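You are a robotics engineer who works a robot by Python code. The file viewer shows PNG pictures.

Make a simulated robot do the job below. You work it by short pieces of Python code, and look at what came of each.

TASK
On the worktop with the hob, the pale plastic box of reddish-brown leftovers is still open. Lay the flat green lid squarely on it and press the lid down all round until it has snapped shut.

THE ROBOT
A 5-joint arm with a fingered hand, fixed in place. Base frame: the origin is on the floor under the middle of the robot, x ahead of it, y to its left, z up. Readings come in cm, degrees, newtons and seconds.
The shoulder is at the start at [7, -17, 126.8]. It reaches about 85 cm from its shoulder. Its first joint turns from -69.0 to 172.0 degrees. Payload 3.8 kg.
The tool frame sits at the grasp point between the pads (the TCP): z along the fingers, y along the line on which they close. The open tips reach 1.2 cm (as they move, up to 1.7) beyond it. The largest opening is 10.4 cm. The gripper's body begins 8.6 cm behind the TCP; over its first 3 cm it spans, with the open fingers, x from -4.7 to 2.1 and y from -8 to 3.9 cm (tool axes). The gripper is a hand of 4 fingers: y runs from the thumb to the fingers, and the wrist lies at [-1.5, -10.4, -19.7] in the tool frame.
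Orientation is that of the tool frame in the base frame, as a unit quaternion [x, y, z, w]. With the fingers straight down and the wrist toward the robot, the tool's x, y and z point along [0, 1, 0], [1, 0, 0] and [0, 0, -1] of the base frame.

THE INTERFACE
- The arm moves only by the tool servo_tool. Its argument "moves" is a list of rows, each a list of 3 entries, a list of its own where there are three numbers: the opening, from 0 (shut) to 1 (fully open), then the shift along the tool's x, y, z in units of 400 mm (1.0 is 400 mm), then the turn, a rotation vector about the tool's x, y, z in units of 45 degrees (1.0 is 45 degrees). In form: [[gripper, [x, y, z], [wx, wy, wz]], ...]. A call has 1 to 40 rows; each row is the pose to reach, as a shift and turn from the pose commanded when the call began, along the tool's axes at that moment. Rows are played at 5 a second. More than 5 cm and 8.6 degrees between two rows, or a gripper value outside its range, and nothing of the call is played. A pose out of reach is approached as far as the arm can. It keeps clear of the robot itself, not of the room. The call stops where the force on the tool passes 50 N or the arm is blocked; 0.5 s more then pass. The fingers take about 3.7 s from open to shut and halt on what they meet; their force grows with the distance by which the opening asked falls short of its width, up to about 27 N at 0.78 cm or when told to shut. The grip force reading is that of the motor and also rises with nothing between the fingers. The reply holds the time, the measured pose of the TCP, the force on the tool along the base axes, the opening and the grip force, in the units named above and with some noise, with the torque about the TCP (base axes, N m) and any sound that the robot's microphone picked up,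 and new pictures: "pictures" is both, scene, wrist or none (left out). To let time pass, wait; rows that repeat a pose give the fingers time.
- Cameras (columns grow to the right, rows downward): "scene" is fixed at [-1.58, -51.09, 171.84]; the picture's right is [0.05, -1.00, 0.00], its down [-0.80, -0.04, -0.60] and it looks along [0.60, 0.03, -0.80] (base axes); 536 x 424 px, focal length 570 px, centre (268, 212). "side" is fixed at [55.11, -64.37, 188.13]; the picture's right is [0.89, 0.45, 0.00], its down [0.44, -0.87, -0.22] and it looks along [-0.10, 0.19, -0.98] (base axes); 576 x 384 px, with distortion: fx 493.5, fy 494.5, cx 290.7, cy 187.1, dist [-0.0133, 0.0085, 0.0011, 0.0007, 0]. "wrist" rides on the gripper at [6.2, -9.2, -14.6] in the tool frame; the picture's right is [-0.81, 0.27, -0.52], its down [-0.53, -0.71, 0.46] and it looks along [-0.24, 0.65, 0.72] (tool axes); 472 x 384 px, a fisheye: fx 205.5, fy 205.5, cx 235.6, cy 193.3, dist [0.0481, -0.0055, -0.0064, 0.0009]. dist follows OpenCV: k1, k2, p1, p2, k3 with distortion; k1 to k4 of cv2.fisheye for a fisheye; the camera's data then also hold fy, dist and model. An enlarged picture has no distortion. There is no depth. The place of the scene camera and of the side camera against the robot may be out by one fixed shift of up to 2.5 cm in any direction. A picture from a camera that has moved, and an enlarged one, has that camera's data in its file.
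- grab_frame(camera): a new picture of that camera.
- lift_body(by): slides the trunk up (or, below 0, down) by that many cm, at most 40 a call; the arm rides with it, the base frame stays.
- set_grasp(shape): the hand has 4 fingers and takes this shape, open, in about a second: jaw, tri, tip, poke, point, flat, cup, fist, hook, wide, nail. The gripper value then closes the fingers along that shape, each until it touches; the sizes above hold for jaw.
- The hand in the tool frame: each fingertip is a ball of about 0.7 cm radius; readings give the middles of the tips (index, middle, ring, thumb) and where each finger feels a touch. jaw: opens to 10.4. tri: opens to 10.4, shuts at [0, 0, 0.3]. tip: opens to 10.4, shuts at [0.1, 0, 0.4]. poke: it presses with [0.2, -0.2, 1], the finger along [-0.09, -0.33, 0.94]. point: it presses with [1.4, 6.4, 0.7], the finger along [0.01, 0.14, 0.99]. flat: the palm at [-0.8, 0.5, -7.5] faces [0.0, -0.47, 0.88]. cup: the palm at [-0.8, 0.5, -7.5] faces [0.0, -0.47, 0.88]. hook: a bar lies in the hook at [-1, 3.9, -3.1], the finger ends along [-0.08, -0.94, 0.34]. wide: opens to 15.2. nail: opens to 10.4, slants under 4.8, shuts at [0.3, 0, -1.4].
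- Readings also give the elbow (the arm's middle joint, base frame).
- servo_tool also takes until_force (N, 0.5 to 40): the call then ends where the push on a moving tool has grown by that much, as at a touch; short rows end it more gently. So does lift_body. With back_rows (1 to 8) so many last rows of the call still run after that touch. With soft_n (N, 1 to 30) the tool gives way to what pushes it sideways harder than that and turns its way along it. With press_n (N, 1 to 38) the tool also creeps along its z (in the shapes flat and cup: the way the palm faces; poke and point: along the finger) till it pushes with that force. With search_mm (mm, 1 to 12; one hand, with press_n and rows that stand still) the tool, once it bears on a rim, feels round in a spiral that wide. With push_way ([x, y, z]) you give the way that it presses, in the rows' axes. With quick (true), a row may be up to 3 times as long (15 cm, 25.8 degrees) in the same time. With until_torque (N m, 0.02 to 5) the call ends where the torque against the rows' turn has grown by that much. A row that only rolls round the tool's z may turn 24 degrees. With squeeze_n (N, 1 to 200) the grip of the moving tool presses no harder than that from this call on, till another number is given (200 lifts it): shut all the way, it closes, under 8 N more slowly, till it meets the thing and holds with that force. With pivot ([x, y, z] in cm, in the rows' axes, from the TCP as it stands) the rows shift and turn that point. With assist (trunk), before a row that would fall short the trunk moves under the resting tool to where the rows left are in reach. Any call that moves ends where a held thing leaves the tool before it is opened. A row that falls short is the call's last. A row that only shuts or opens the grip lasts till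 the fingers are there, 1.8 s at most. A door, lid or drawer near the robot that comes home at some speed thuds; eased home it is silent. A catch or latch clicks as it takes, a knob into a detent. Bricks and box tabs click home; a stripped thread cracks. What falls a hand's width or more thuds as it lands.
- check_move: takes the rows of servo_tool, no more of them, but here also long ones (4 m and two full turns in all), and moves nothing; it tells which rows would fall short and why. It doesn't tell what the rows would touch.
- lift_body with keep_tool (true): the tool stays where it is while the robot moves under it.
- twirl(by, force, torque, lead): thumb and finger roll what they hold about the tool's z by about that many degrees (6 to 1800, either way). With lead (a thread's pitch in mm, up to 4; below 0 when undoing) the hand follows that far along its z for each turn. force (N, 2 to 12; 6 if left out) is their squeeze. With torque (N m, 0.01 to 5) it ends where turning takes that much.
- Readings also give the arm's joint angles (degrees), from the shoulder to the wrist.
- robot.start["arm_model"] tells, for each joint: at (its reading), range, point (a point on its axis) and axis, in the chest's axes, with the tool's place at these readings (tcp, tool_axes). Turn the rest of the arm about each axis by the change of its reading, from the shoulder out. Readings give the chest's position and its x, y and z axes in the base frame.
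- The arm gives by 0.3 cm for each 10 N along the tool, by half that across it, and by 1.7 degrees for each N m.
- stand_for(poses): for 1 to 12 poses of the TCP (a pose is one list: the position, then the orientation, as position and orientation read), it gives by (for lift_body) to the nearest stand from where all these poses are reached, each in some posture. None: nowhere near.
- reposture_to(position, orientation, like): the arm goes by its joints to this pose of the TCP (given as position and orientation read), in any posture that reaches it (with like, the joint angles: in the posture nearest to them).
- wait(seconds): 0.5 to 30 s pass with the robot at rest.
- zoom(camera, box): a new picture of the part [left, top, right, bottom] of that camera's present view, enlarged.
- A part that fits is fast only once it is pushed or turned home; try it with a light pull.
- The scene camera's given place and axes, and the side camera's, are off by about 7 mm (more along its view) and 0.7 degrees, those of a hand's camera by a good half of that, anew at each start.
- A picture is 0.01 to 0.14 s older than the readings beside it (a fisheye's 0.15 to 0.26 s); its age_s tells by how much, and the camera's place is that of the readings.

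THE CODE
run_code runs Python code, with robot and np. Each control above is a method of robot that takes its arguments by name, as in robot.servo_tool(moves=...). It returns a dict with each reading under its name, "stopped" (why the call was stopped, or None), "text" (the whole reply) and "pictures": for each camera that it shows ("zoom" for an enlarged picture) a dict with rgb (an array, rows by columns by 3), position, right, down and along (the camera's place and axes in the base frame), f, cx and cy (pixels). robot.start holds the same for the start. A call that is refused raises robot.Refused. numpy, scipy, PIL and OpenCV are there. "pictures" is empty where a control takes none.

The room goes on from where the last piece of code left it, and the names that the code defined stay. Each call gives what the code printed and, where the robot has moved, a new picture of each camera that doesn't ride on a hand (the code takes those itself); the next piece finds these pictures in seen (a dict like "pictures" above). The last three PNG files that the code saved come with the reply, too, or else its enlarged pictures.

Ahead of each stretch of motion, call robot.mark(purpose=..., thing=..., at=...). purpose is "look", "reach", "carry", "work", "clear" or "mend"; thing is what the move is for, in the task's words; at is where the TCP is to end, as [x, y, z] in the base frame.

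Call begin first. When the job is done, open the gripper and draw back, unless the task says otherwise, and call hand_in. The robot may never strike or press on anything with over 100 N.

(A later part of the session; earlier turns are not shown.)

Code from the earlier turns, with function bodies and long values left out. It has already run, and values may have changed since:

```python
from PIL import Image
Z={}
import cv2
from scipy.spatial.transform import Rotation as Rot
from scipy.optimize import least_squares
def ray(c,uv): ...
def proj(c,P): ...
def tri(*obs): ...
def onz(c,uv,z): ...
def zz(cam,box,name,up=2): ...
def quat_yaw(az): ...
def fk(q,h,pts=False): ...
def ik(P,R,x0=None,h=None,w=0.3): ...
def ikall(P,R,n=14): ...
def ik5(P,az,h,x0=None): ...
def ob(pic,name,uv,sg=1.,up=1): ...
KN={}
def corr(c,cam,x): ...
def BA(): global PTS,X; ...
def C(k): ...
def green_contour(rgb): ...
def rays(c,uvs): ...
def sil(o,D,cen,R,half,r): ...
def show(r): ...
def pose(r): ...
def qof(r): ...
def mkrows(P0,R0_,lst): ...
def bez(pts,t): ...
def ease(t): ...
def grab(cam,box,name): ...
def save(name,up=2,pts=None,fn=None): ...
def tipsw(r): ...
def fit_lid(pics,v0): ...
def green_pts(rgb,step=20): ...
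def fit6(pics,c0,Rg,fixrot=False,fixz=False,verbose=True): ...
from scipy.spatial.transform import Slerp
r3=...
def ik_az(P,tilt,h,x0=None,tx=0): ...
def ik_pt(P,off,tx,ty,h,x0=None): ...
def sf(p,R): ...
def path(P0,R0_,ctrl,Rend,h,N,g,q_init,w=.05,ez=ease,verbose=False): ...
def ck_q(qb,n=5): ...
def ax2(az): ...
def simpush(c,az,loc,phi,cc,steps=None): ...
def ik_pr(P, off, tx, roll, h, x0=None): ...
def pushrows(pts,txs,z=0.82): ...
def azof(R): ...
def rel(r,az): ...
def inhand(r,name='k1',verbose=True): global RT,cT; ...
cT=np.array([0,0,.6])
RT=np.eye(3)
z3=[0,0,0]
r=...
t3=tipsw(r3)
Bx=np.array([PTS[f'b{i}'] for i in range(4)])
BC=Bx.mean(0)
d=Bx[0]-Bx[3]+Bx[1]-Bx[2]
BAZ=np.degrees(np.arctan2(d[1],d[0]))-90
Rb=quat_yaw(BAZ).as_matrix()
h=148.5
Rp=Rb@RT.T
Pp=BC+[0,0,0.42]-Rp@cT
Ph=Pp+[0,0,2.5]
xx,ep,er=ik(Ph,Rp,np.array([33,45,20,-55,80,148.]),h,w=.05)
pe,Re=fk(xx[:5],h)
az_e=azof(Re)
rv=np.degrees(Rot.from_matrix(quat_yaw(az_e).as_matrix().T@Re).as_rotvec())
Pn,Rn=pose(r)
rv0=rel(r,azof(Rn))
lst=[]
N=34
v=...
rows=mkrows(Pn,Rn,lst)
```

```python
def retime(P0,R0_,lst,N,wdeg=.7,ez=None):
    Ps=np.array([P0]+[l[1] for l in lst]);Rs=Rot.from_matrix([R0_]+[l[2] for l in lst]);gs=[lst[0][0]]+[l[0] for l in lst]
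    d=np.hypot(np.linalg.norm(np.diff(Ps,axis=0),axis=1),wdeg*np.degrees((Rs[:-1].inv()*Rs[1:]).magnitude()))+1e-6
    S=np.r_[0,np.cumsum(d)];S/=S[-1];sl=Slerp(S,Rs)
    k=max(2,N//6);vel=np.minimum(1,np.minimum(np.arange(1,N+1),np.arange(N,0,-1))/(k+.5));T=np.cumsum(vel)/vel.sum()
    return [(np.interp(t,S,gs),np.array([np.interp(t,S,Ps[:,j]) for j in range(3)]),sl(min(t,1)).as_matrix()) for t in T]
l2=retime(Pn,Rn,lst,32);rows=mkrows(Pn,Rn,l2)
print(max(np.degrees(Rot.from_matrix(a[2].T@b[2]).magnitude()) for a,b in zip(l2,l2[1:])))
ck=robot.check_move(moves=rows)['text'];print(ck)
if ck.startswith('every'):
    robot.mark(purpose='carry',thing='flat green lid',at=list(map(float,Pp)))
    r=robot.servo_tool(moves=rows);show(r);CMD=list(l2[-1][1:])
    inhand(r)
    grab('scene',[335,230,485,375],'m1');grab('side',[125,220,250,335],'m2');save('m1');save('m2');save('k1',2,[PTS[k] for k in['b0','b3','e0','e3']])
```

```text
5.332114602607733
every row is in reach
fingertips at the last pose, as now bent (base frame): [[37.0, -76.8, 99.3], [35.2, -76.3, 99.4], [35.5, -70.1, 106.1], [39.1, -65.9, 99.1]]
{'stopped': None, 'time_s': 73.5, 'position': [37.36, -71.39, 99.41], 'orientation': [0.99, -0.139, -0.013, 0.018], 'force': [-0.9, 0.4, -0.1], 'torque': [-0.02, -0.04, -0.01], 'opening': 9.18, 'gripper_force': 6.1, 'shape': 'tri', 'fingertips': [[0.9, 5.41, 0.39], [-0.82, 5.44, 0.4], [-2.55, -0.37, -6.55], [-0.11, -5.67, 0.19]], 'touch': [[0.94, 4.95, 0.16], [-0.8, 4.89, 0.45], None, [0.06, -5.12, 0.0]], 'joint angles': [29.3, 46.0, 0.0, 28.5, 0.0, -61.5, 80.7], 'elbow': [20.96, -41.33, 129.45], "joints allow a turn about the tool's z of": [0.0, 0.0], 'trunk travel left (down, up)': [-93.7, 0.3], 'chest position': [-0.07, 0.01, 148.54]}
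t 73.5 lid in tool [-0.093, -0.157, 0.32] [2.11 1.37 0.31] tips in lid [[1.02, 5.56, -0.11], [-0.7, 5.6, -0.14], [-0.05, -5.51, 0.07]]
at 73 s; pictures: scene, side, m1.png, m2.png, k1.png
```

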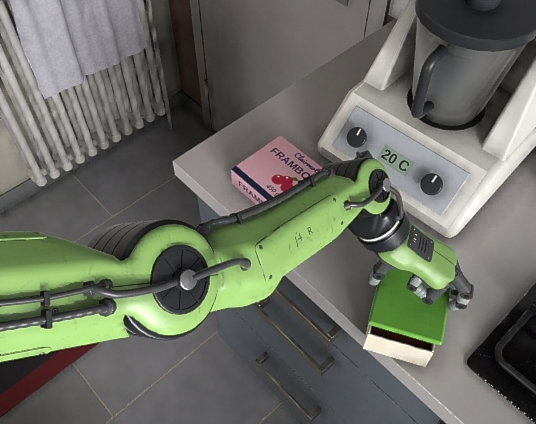

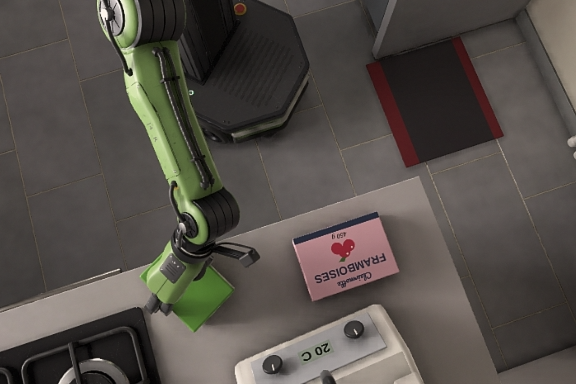

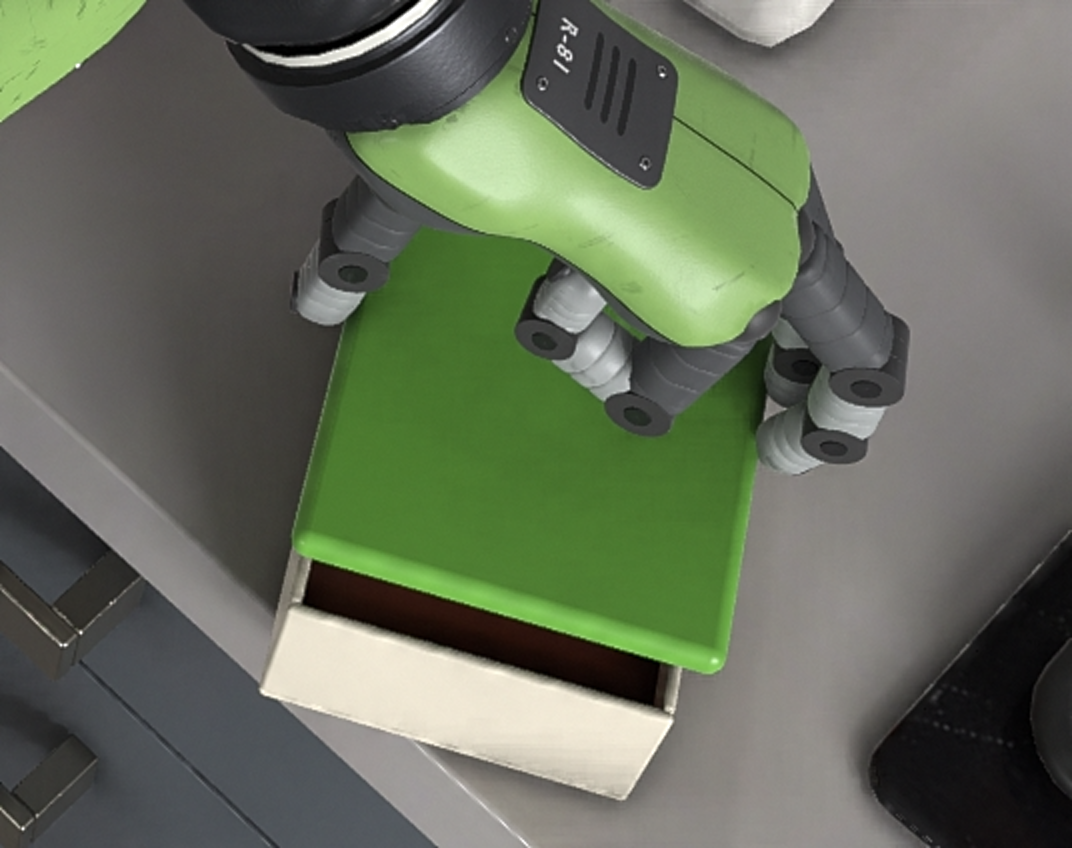

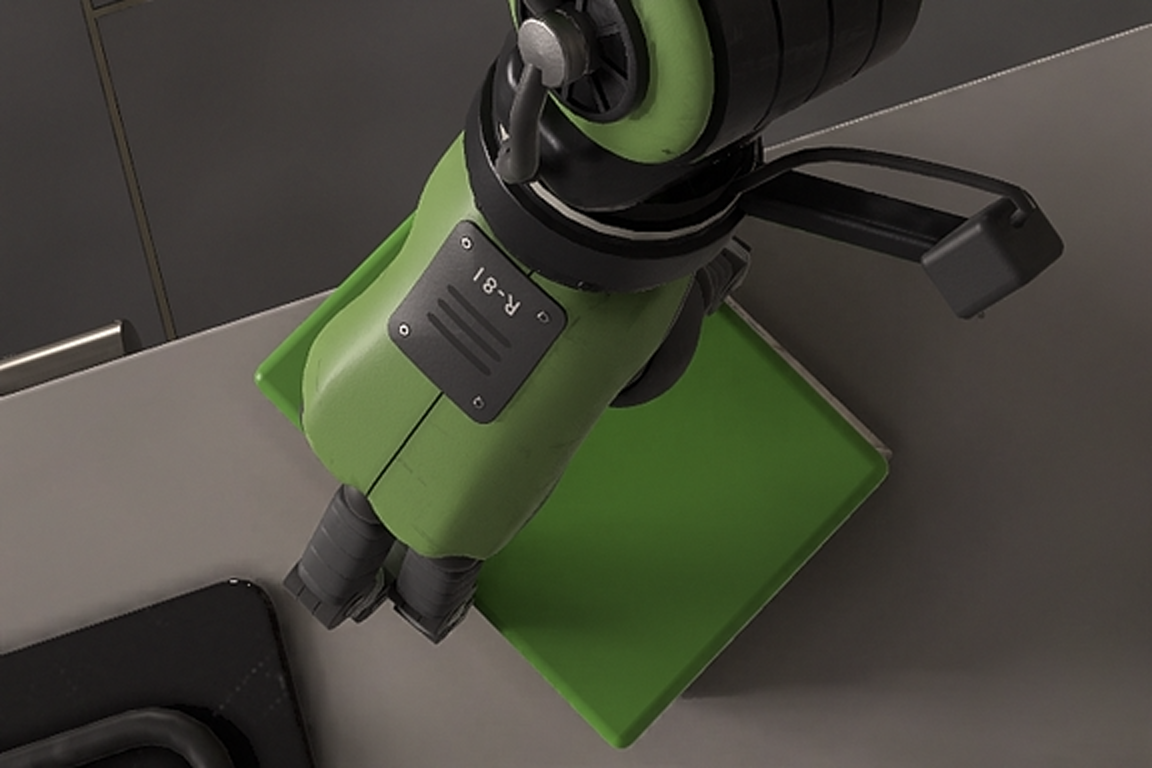

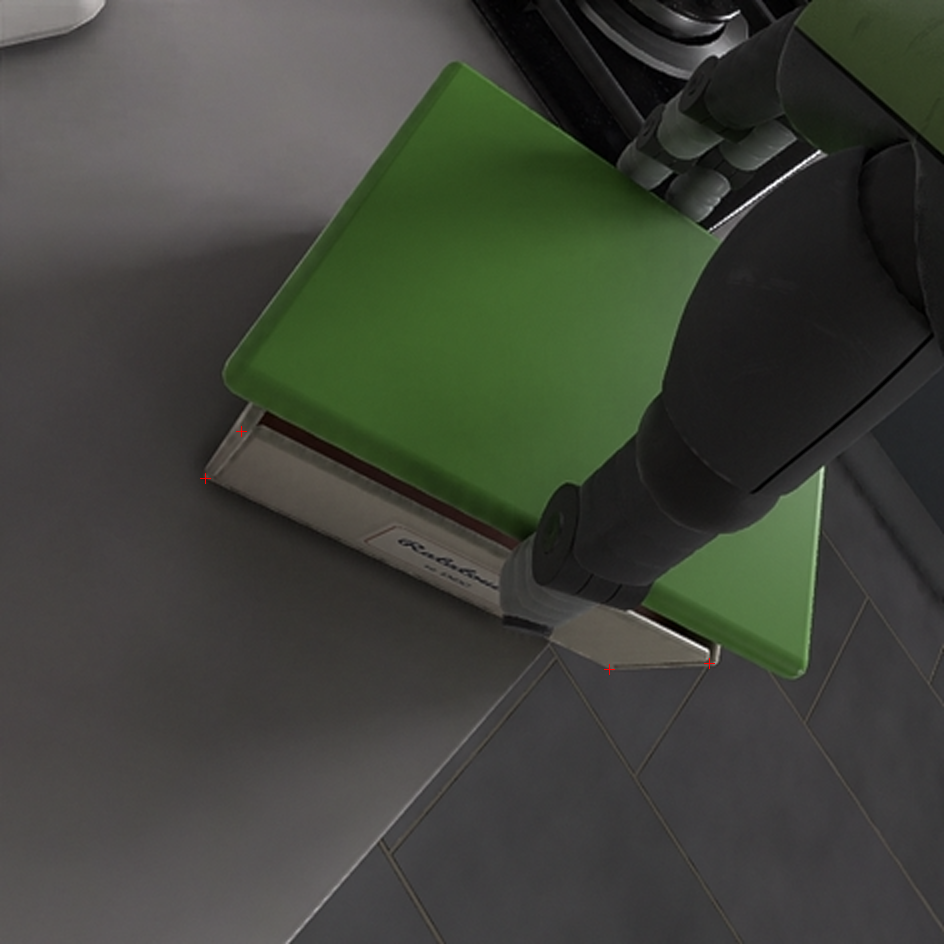

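```python
for pics in(['k1'],['m1','m2'],['m1','m2','k1']):
    c,R=fit6(pics,BC+[0,0,3.1],Rb);print('   in box frame',(c-BC)@Rb)
# check the rim model against the first pictures
def outline(name,hx,hy,z,fn):
    im=cv2.resize(Z[name]['rgb'],None,fx=2,fy=2,interpolation=cv2.INTER_CUBIC)
    P=np.array([[hx,hy,0],[hx,-hy,0],[-hx,-hy,0],[-hx,hy,0]])@Rb.T+BC+[0,0,z]
    cv2.polylines(im,[np.round((proj(C(name),P)*2-.5)*16).astype(np.int32)],True,(0,255,255),1,cv2.LINE_AA,4)
    Image.fromarray(im).save(fn)
outline('sd_box',6.7,4.8,0,'o1.png');outline('sc_box',6.7,4.8,0,'o2.png')
```

```text
['k1'] centre [ 37.71 -71.21  99.21] rot [-0.15  0.12  0.48] res 0.01 [103]
   in box frame [ 0.32 -0.03 -3.29]
['m1', 'm2'] centre [ 37.73 -71.38  98.75] rot [-1.39 -1.22  0.97] res 0.01 [87, 82]
   in box frame [ 0.39  0.13 -2.83]
['m1', 'm2', 'k1'] centre [ 37.71 -71.35  98.94] rot [-1.58 -0.07  0.8 ] res 0.021 [87, 81, 99]
   in box frame [ 0.36  0.1  -3.02]
at 73 s; pictures: o1.png, o2.png
```

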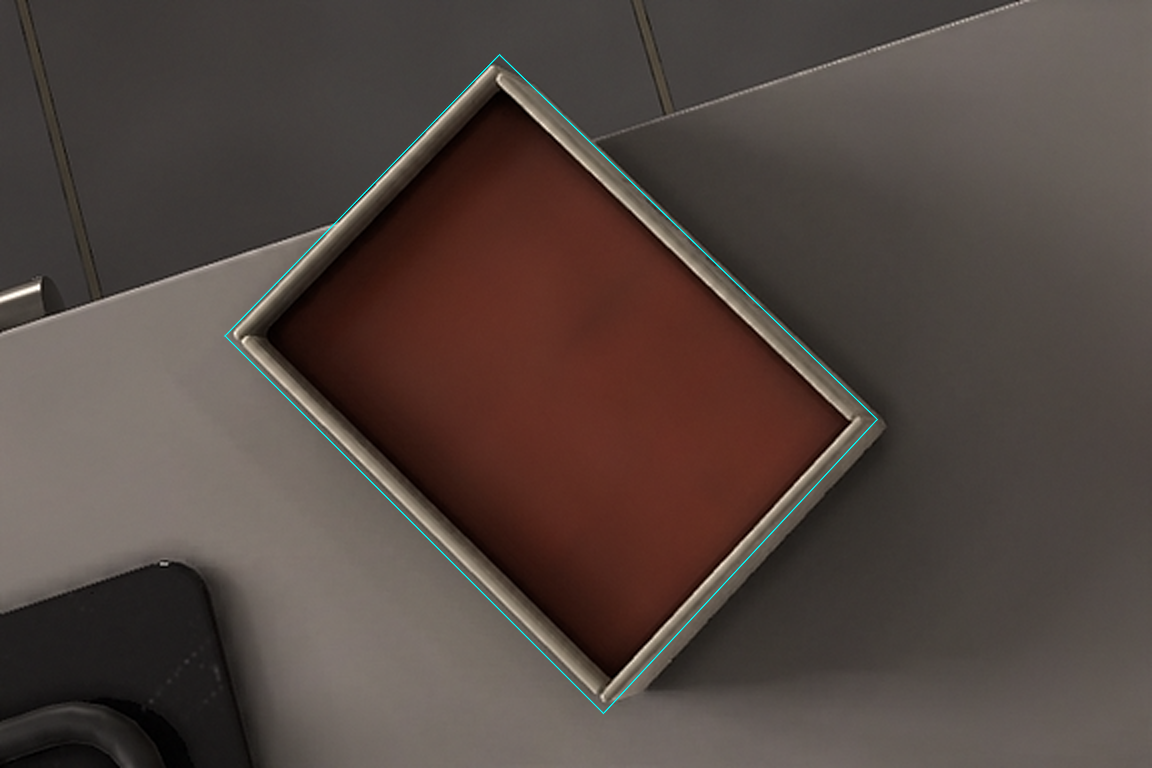

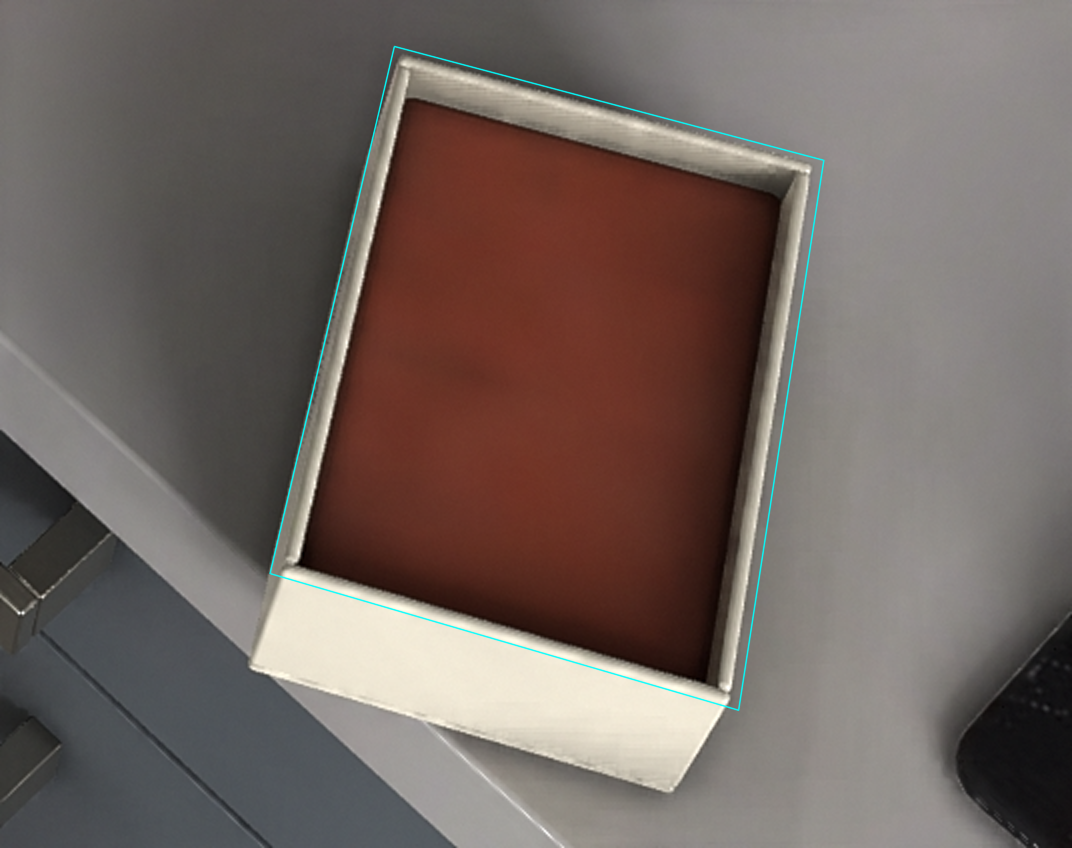

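```python
cl=BC+Rb@[0.36,0.08,-2.95];Rlid=Rb@Rot.from_rotvec(np.radians([-0.8,-0.5,0.8])).as_matrix()
Pm,Rm=pose(r)
dR=Rb@Rlid.T
Rt_=dR@CMD[1];Pt_=CMD[0]+(BC+[0,0,1.5]-cl)
xx,ep,er=ik(Pt_,Rt_,np.r_[qof(r)[0],148]);print(Pt_,xx,ep,er)
xx,ep,er=ik(Pt_,Rt_,np.r_[qof(r)[0],148],h,w=.05);print(xx,ep,er)
Pt2=Pt_+[0,0,1.];xx2,ep,er=ik(Pt2,Rt_,np.r_[qof(r)[0],148],h,w=.05);print(xx2,ep,er)
```

```text
[ 37.11 -71.19  97.73] [ 30.71  45.21  23.07 -56.32  80.2  148.5 ] [-0. -0.  0.] [ 0. -0. -0.]
[ 28.05  45.22  26.84 -57.47  81.95 148.  ] [-0.    0.01  0.  ] [-1.21 -0.24  0.24]
[ 28.76  45.67  27.9  -60.58  80.99 148.  ] [ 0. -0. -0.] [-0.74  1.08 -0.5 ]
at 73 s; pictures: none, as the robot has not moved
```

```python
sl=Slerp([0,1],Rot.from_matrix([CMD[1],Rt_]))
lst=[(0.0,CMD[0]+(Pt_-CMD[0])*t,sl(t).as_matrix()) for t in(.3,.7,1)]
rows=mkrows(*CMD,lst)
ck=robot.check_move(moves=rows)['text'];print(ck)
if ck.startswith('every'):
    r=robot.servo_tool(moves=rows);show(r);CMD=list(lst[-1][1:])
    inhand(r)
    grab('scene',[345,245,465,375],'m1');grab('side',[130,225,245,335],'m2');save('m1');save('m2');save('k1')
    for pics in(['k1'],['m1','m2'],['m1','m2','k1']):
        c,R=fit6(pics,BC+[0,0,1.5],Rb);print('   in box frame',(c-BC)@Rb)
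```

```text
every row is in reach
fingertips at the last pose, as now bent (base frame): [[36.7, -76.6, 97.7], [35.0, -76.2, 97.8], [35.1, -70.0, 104.7], [38.7, -65.7, 97.7]]
{'stopped': None, 'time_s': 74.5, 'position': [37.33, -71.25, 97.98], 'orientation': [0.991, -0.132, -0.006, 0.01], 'force': [0.6, -0.6, -0.8], 'torque': [0.05, 0.0, 0.0], 'opening': 9.18, 'gripper_force': 6.4, 'shape': 'tri', 'fingertips': [[0.9, 5.41, 0.39], [-0.82, 5.44, 0.4], [-2.55, -0.37, -6.55], [-0.11, -5.67, 0.19]], 'touch': [[0.94, 4.88, 0.21], [-0.93, 4.92, 0.41], None, [0.0, -5.05, -0.05]], 'joint angles': [30.3, 45.3, 0.0, 24.3, 0.0, -57.2, 80.3], 'elbow': [21.58, -41.26, 129.23], "joints allow a turn about the tool's z of": [0.0, 0.0], 'trunk travel left (down, up)': [-93.7, 0.3], 'chest position': [-0.07, -0.0, 148.57]}
t 74.5 lid in tool [-0.09, -0.159, 0.322] [2.21 1.37 0.33] tips in lid [[1.02, 5.56, -0.12], [-0.7, 5.6, -0.15], [-0.05, -5.51, 0.08]]
['k1'] centre [ 37.43 -71.04  97.61] rot [ 0.88  0.7  -0.19] res 0.009 [102]
   in box frame [ 0.01 -0.12 -1.69]
['m1', 'm2'] centre [ 37.4  -71.19  97.32] rot [-0.41 -0.49  0.22] res 0.011 [98, 87]
   in box frame [ 0.02  0.04 -1.4 ]
['m1', 'm2', 'k1'] centre [ 37.41 -71.18  97.33] rot [-1.01 -0.33  0.18] res 0.013 [98, 87, 100]
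   in box frame [ 0.02  0.03 -1.41]
at 74 s; pictures: scene, side, m1.png, m2.png, k1.png
```

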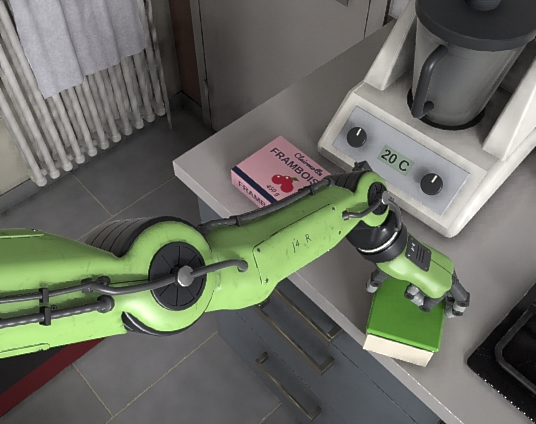

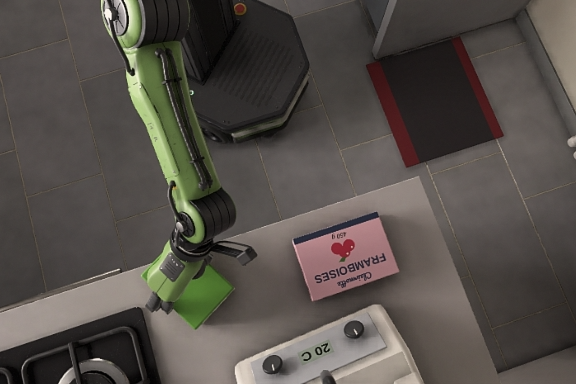

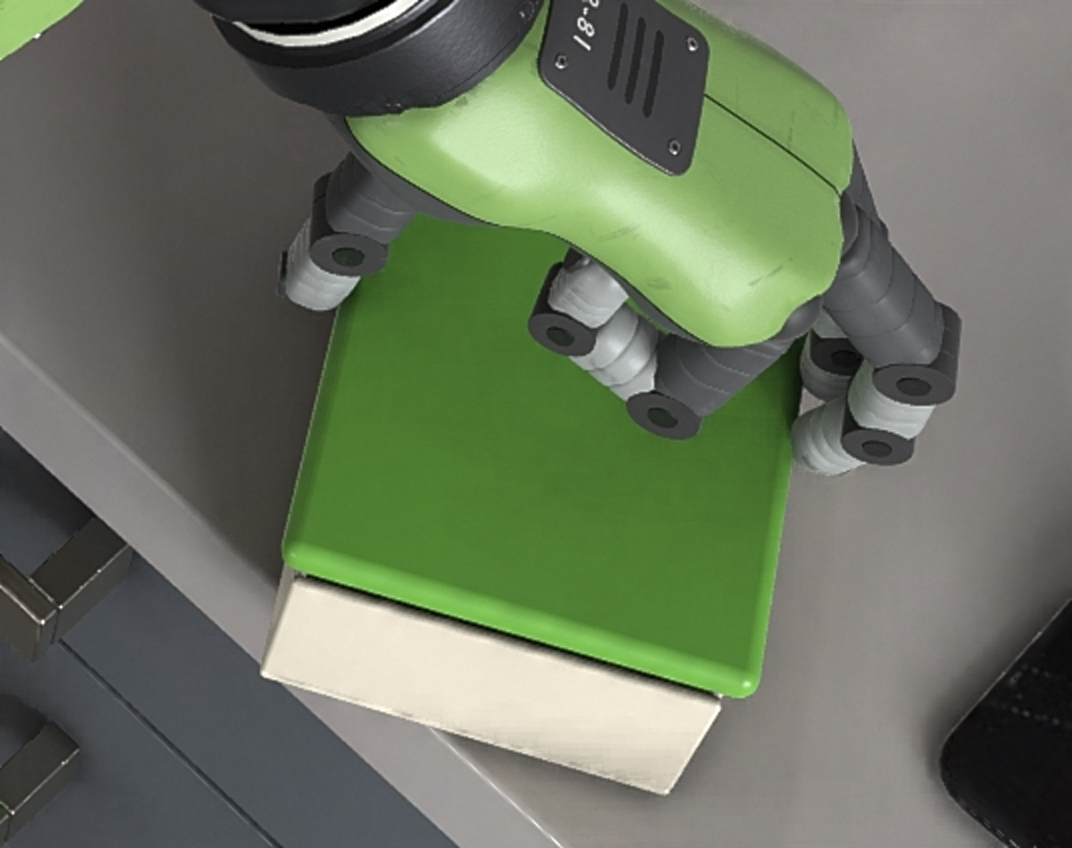

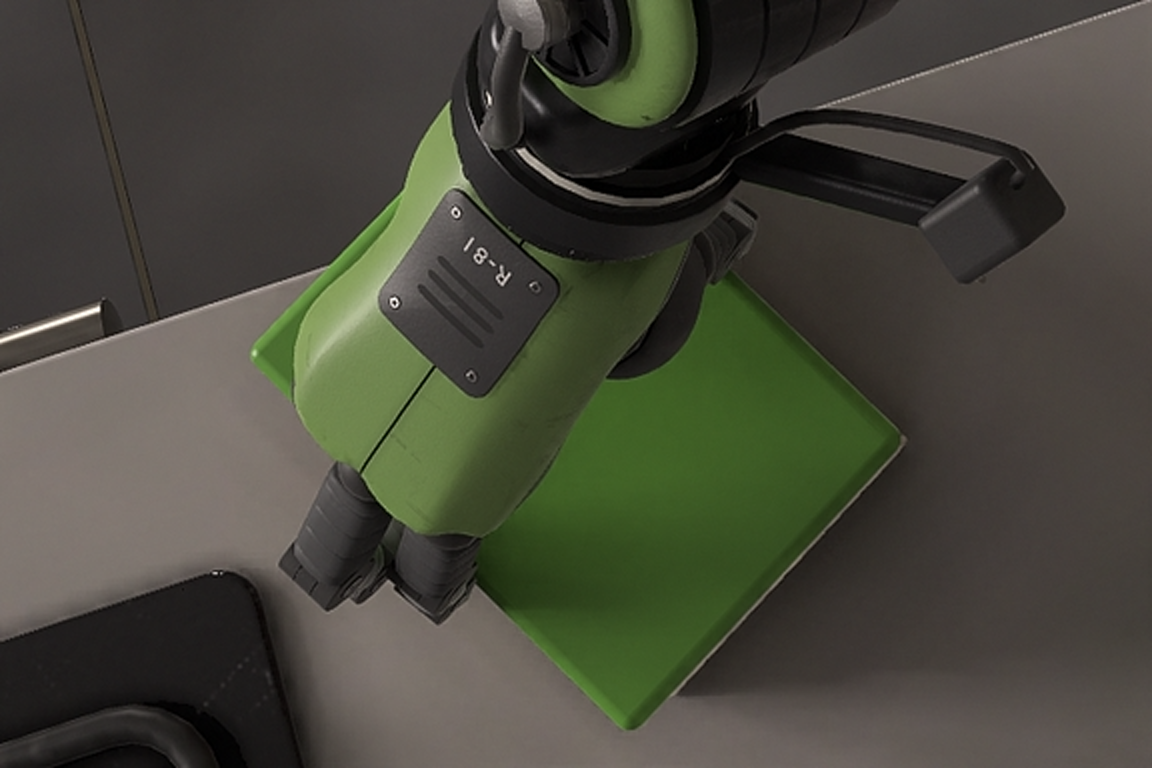

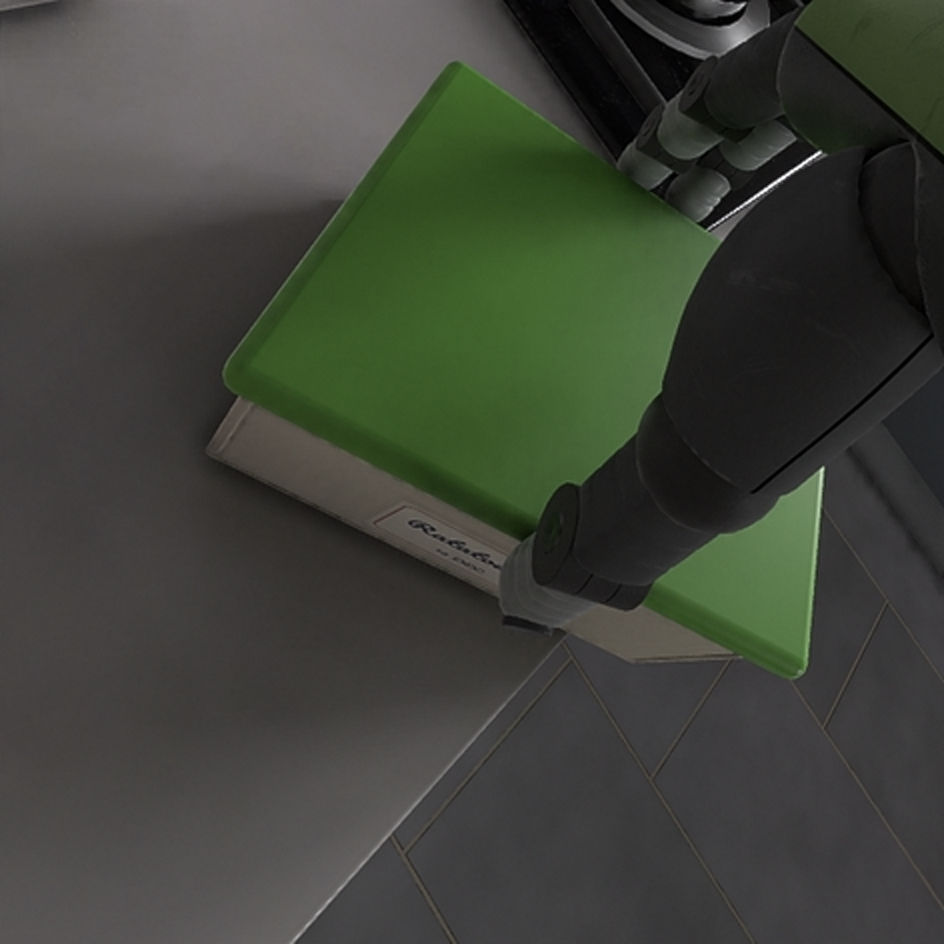

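```python
r=robot.lift_body(by=-1.3,until_force=2.5);show(r)
inhand(r)
def look(z=0.5,sv=True):
    grab('scene',[345,245,465,375],'m1');grab('side',[130,225,245,335],'m2')
    if sv:save('m1');save('m2')
    c,R=fit6(['m1','m2'],BC+[0,0,z],Rb);print('   in box frame',(c-BC)@Rb);return c,R
look();save('k1')
```

```text
{'stopped': 'the force on the tool changed by as much as was asked; the commanded pose is now the measured one', 'time_s': 76.0, 'position': [37.28, -71.21, 96.97], 'orientation': [0.991, -0.134, -0.01, 0.012], 'force': [-0.2, -0.4, 0.8], 'torque': [0.01, -0.01, 0.02], 'opening': 9.18, 'gripper_force': 6.4, 'shape': 'tri', 'fingertips': [[0.9, 5.41, 0.39], [-0.82, 5.44, 0.4], [-2.55, -0.37, -6.55], [-0.11, -5.67, 0.19]], 'touch': [[0.91, 4.86, 0.16], [-0.9, 4.99, 0.4], None, [0.01, -5.15, -0.12]], 'joint angles': [30.1, 45.4, 0.0, 25.1, 0.0, -58.2, 80.3], 'elbow': [21.62, -41.37, 128.02], 'trunk travel left (down, up)': [-92.7, 1.3], 'chest position': [0.04, -0.03, 147.19]}
t 76.0 lid in tool [-0.094, -0.165, 0.298] [2.3  1.66 0.35] tips in lid [[1.03, 5.57, -0.1], [-0.69, 5.61, -0.14], [-0.05, -5.5, 0.11]]
['m1', 'm2'] centre [ 37.44 -71.22  96.31] rot [-0.41 -0.68  0.31] res 0.008 [96, 85]
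   in box frame [ 0.07  0.06 -0.38]
at 76 s; pictures: scene, side, m1.png, m2.png, k1.png
```

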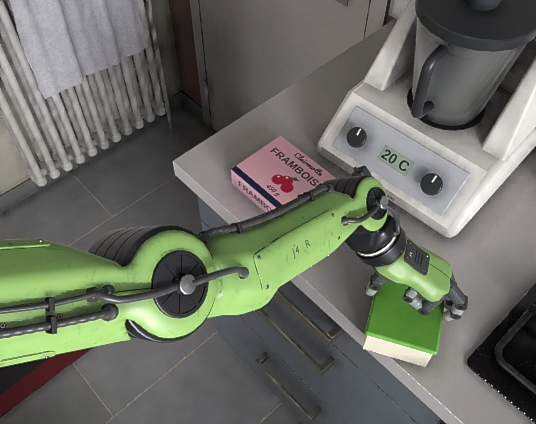

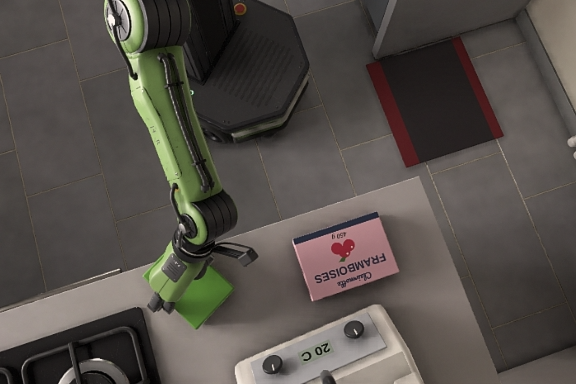

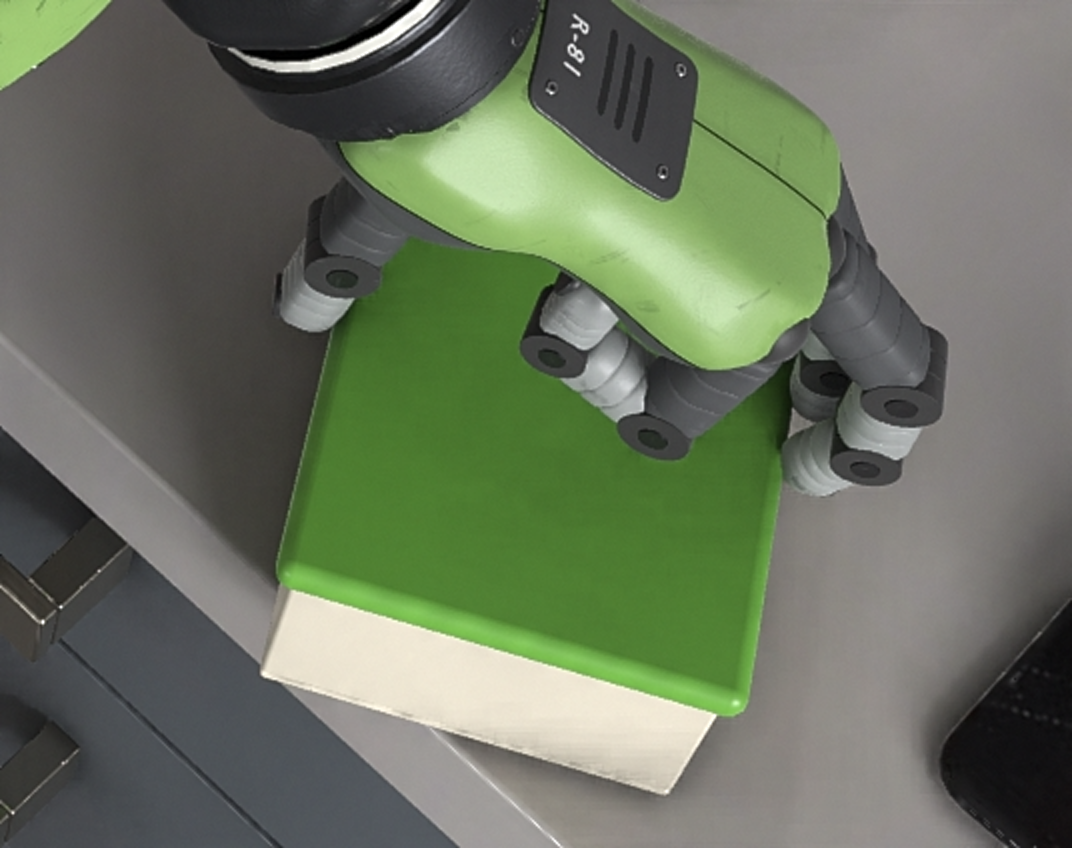

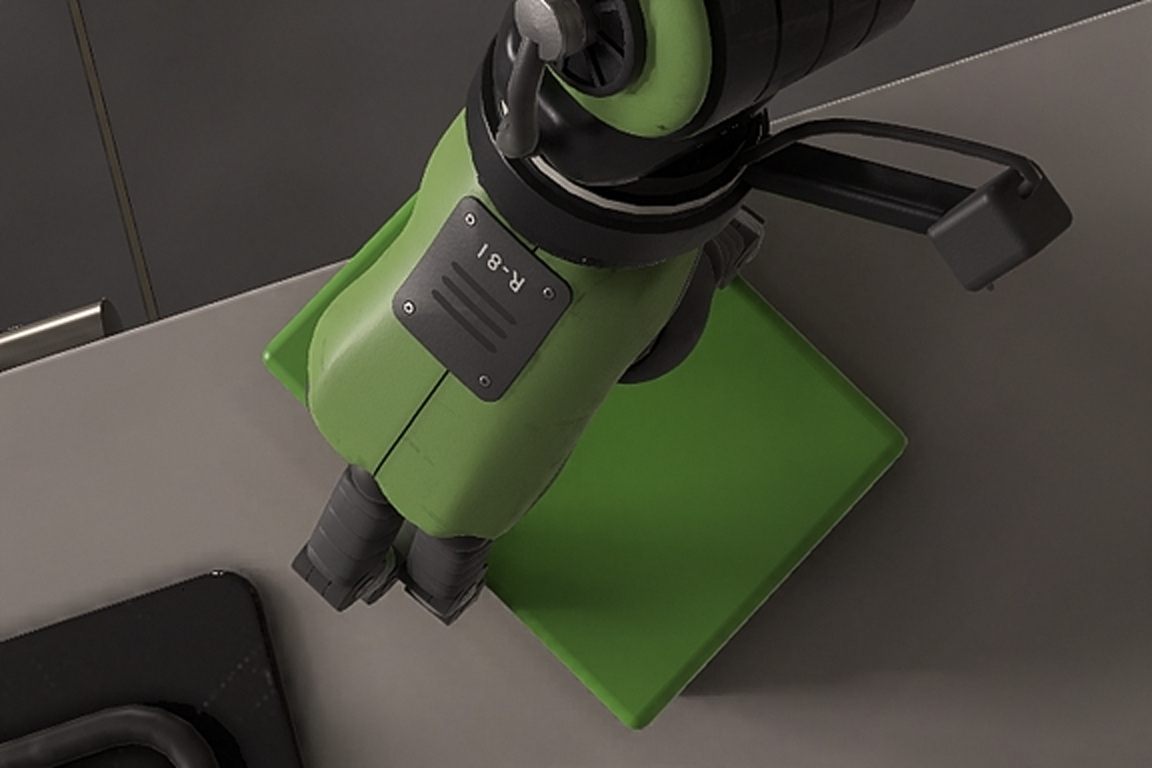

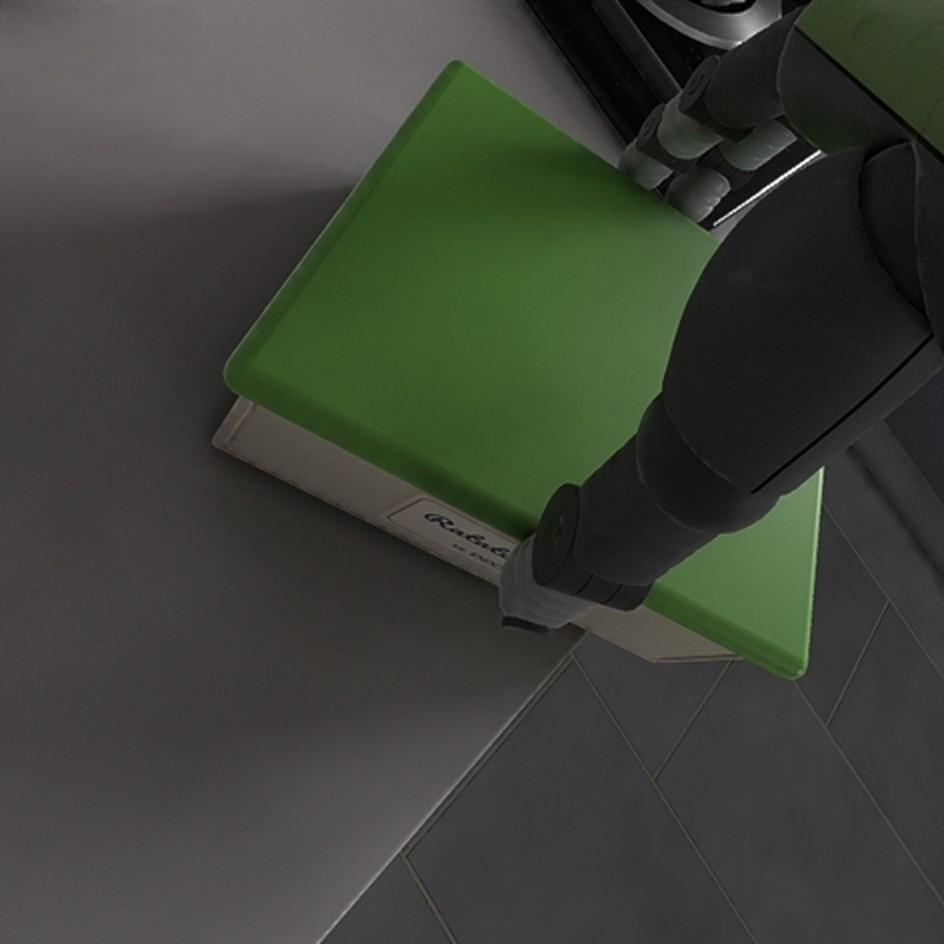

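```python
h=147.35
def ik_y(P,yax,h,x0):
    o=least_squares(lambda q:np.r_[fk(q,h)[0]-P,20*(fk(q,h)[1][:,1]-yax)],x0,xtol=1e-12,ftol=1e-12);return o.x
Pn,Rn=pose(r);qq=ik_y(Pn,Rn[:,1],h,qof(r)[0]);Pn_,Rn_=fk(qq,h);print(np.degrees(Rot.from_matrix(Rn.T@Rn_).as_rotvec()))
lst=[(1.0,Pn_,Rn_)]*3
for dz in(.5,1.3,2.3,3.0):
    qq=ik_y(Pn+[0,0,dz],Rn[:,1],h,qq);lst.append((1.0,*fk(qq,h)))
rows=mkrows(Pn_,Rn_,lst)
ck=robot.check_move(moves=rows)['text'];print(ck)
if ck.startswith('every'):
    robot.mark(purpose='clear',thing='flat green lid',at=list(map(float,lst[-1][1])))
    r=robot.servo_tool(moves=rows);show(r);CMD=list(lst[-1][1:])
    robot.mark(purpose='reach',thing='flat green lid',at=list(map(float,BC+Rb@[4.8,-3,-2])))
    r=robot.set_grasp(shape='poke');show(r)
    look()
```

```text
[ 0.    0.37 -0.  ]
every row is in reach
fingertips at the last pose, as now bent (base frame): [[36.7, -76.6, 99.6], [35.0, -76.1, 99.8], [35.7, -70.1, 106.8], [38.7, -65.6, 99.7]]
{'stopped': None, 'time_s': 78.7, 'position': [37.4, -71.29, 100.02], 'orientation': [0.99, -0.132, -0.047, 0.006], 'force': [-0.5, 0.0, -0.1], 'torque': [-0.03, 0.01, 0.03], 'opening': 10.13, 'gripper_force': 0.1, 'shape': 'tri', 'fingertips': [[0.8, 5.79, 0.34], [-0.86, 5.87, 0.37], [-2.44, -0.73, -5.65], [0.02, -5.99, 0.2]], 'joint angles': [31.3, 46.6, 0.0, 28.8, 0.0, -66.0, 76.2], 'elbow': [21.58, -41.61, 129.13], "joints allow a turn about the tool's z of": [0.0, 0.0], 'trunk travel left (down, up)': [-92.7, 1.3], 'chest position': [-0.07, -0.05, 147.61]}
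{'stopped': None, 'time_s': 80.2, 'position': [37.39, -71.28, 99.99], 'orientation': [0.99, -0.132, -0.047, 0.006], 'force': [-0.9, -0.5, 0.4], 'torque': [-0.04, -0.01, -0.03], 'opening': 0.0, 'gripper_force': 0.1, 'shape': 'poke', 'fingertips': [[0.22, 0.54, 0.35], [-0.85, -0.38, -4.21], [-2.48, -0.67, -5.07], [1.11, -0.01, -3.95]], 'joint angles': [31.3, 46.6, 0.0, 28.8, 0.0, -66.0, 76.2], 'elbow': [21.77, -41.62, 129.14], 'trunk travel left (down, up)': [-92.7, 1.3], 'chest position': [-0.06, -0.06, 147.61]}
['m1', 'm2'] centre [ 37.43 -71.24  96.4 ] rot [-0.16 -0.01  0.13] res 0.006 [128, 89]
   in box frame [ 0.06  0.08 -0.48]
at 80 s; pictures: scene, side, m1.png, m2.png
```

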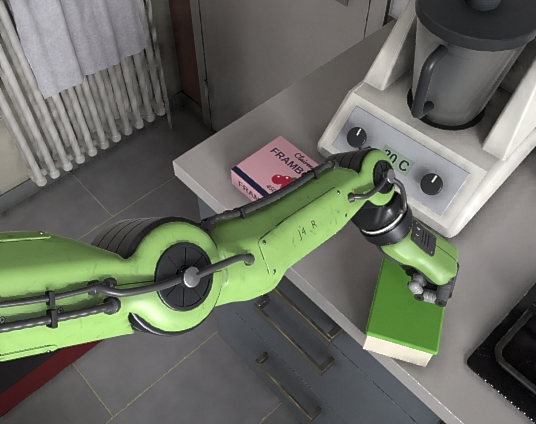

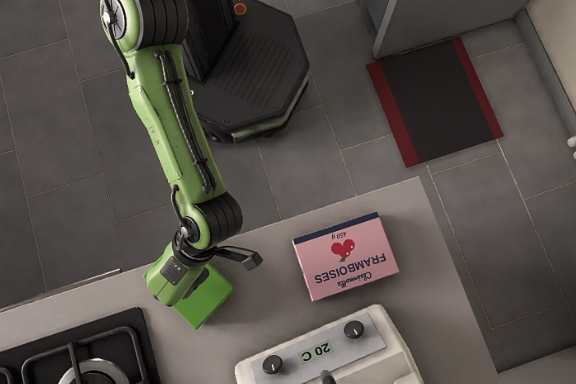

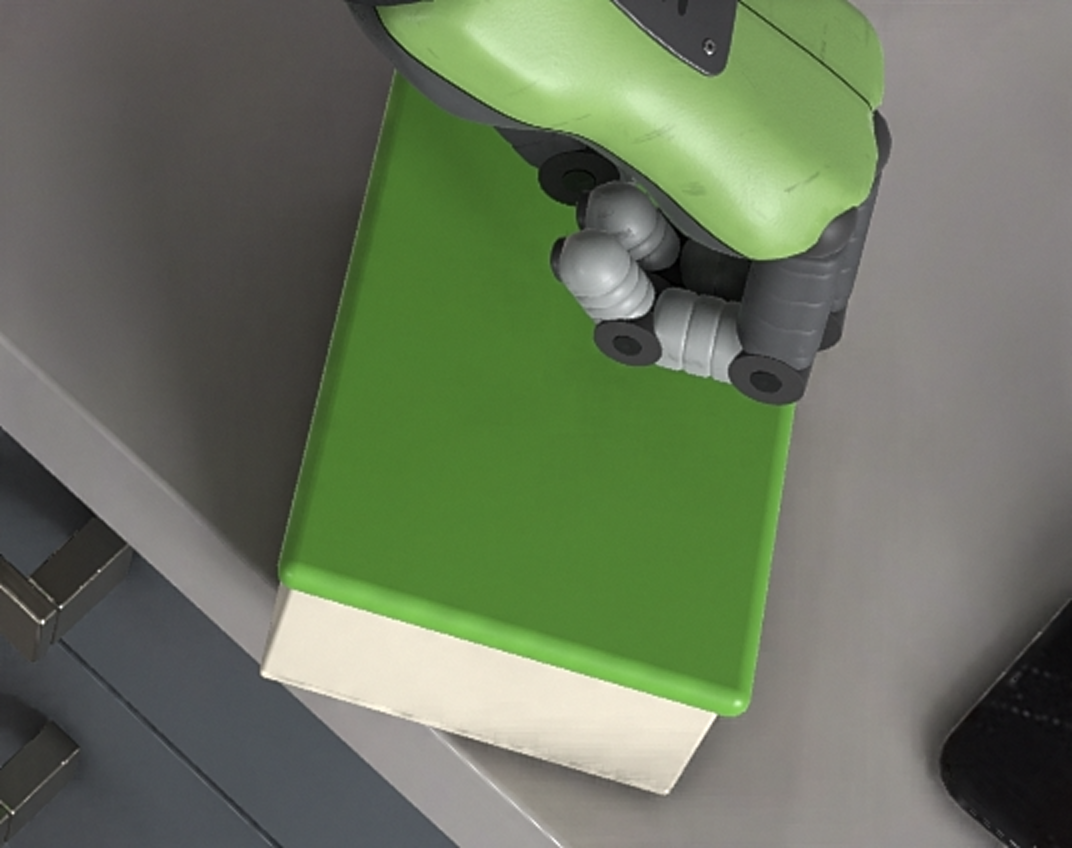

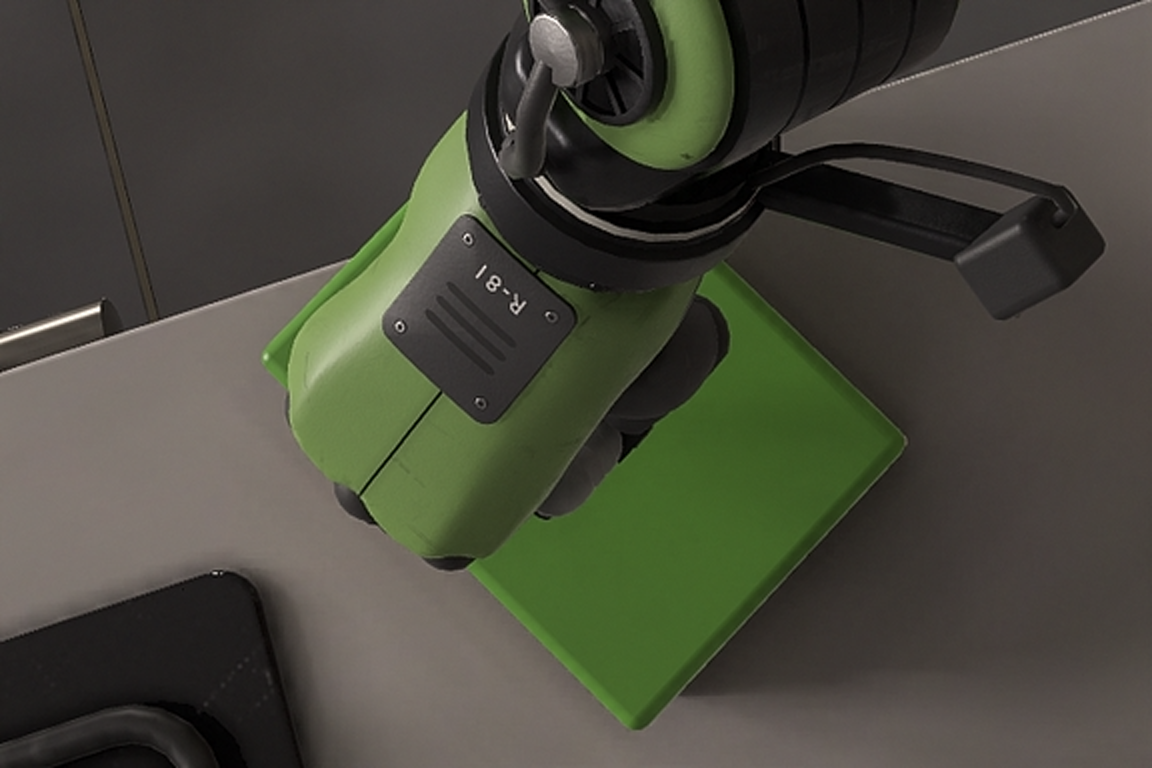

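```python
h=147.55;PK=np.array([0.26,0.02,0.32]);ZT=96.8+0.7
def tip_pose(xy,dz,tx=-12,ty=-4,x0=None):
    P=BC+Rb@[xy[0],xy[1],0];P[2]=ZT+dz
    v,e,ps=ik_pt(P,PK,tx,ty,h,np.r_[qof(r)[0],-95] if x0 is None else x0);return v,e,fk(v[:5],h)
CORN=[(5,-3.1),(5,3.1),(-5,3.1),(-4.2,-2.4)]
for xy in CORN:print(xy,tip_pose(xy,0)[:2])
def hop(xy,n=6,up=1.6):
    Pn,Rn=pose(r);tp=Pn+Rn@PK;rv0=rel(r,azof(Rn))
    Pe=BC+Rb@[xy[0],xy[1],0];Pe[2]=ZT+0.15
    a=tp.copy();a[2]=max(tp[2],ZT+up*1.3);b=Pe+[0,0,up*1.3]
    v=np.r_[qof(r)[0],azof(Rn)];lst=[]
    for i in range(1,n+1):
        t=ease(i/n);u=t*t*(3-2*t);tt=rv0[:2]+(np.array([-12,-4])-rv0[:2])*u
        v,e,ps=ik_pt(bez([tp,a,b,Pe],t),PK,tt[0],tt[1],h,v);lst.append((1.0,*fk(v[:5],h)))
    return mkrows(Pn,Rn,lst),lst
rows,lst=hop(CORN[0],7)
print([np.degrees(Rot.from_matrix(a[2].T@b[2]).magnitude()).round(1) for a,b in zip(lst,lst[1:])])
ck=robot.check_move(moves=rows)['text'];print(ck)
if ck.startswith('every'):
    robot.mark(purpose='work',thing='flat green lid',at=list(map(float,lst[-1][1])))
    r=robot.servo_tool(moves=rows);show(r);print((tipsw(r)[0]-BC)@Rb)
    r=robot.servo_tool(moves=[[1.0,z3,z3]]*4,press_n=20,push_way=list(map(float,pose(r)[1].T@[0,0,-1])));print(r['text']);print((tipsw(r)[0]-BC)@Rb)
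    look()
```

```text
(5, -3.1) (array([ 12.71,  45.82,  48.2 , -42.43,  62.42, -66.78]), np.float64(3.506650600118116e-14))
(5, 3.1) (array([ 34.46,  46.58,   9.94, -19.41,  46.94, -67.06]), np.float64(0.10315712587018121))
(-5, 3.1) (array([  6.74,  49.48,  49.57, -63.72,  88.06, -99.03]), np.float64(7.72088730439174e-12))
(-4.2, -2.4) (array([ -2.18,  49.03,  66.21, -67.3 ,  88.56, -89.46]), np.float64(3.555058111556376e-14))
[np.float64(3.6), np.float64(7.7), np.float64(10.3), np.float64(9.2), np.float64(5.6), np.float64(2.1)]
every row is in reach
fingertips at the last pose, as now bent (base frame): [[43.1, -69.9, 97.7], [41.7, -68.5, 102.0], [40.1, -68.7, 102.9], [43.7, -68.2, 101.7]]
Traceback (most recent call last):
  File "code49", line 21, in <module>
    r=robot.servo_tool(moves=rows);show(r);print((tipsw(r)[0]-BC)@Rb)
Refused: row 4 steps farther than a row can; nothing moved
at 80 s; pictures: scene, side
```

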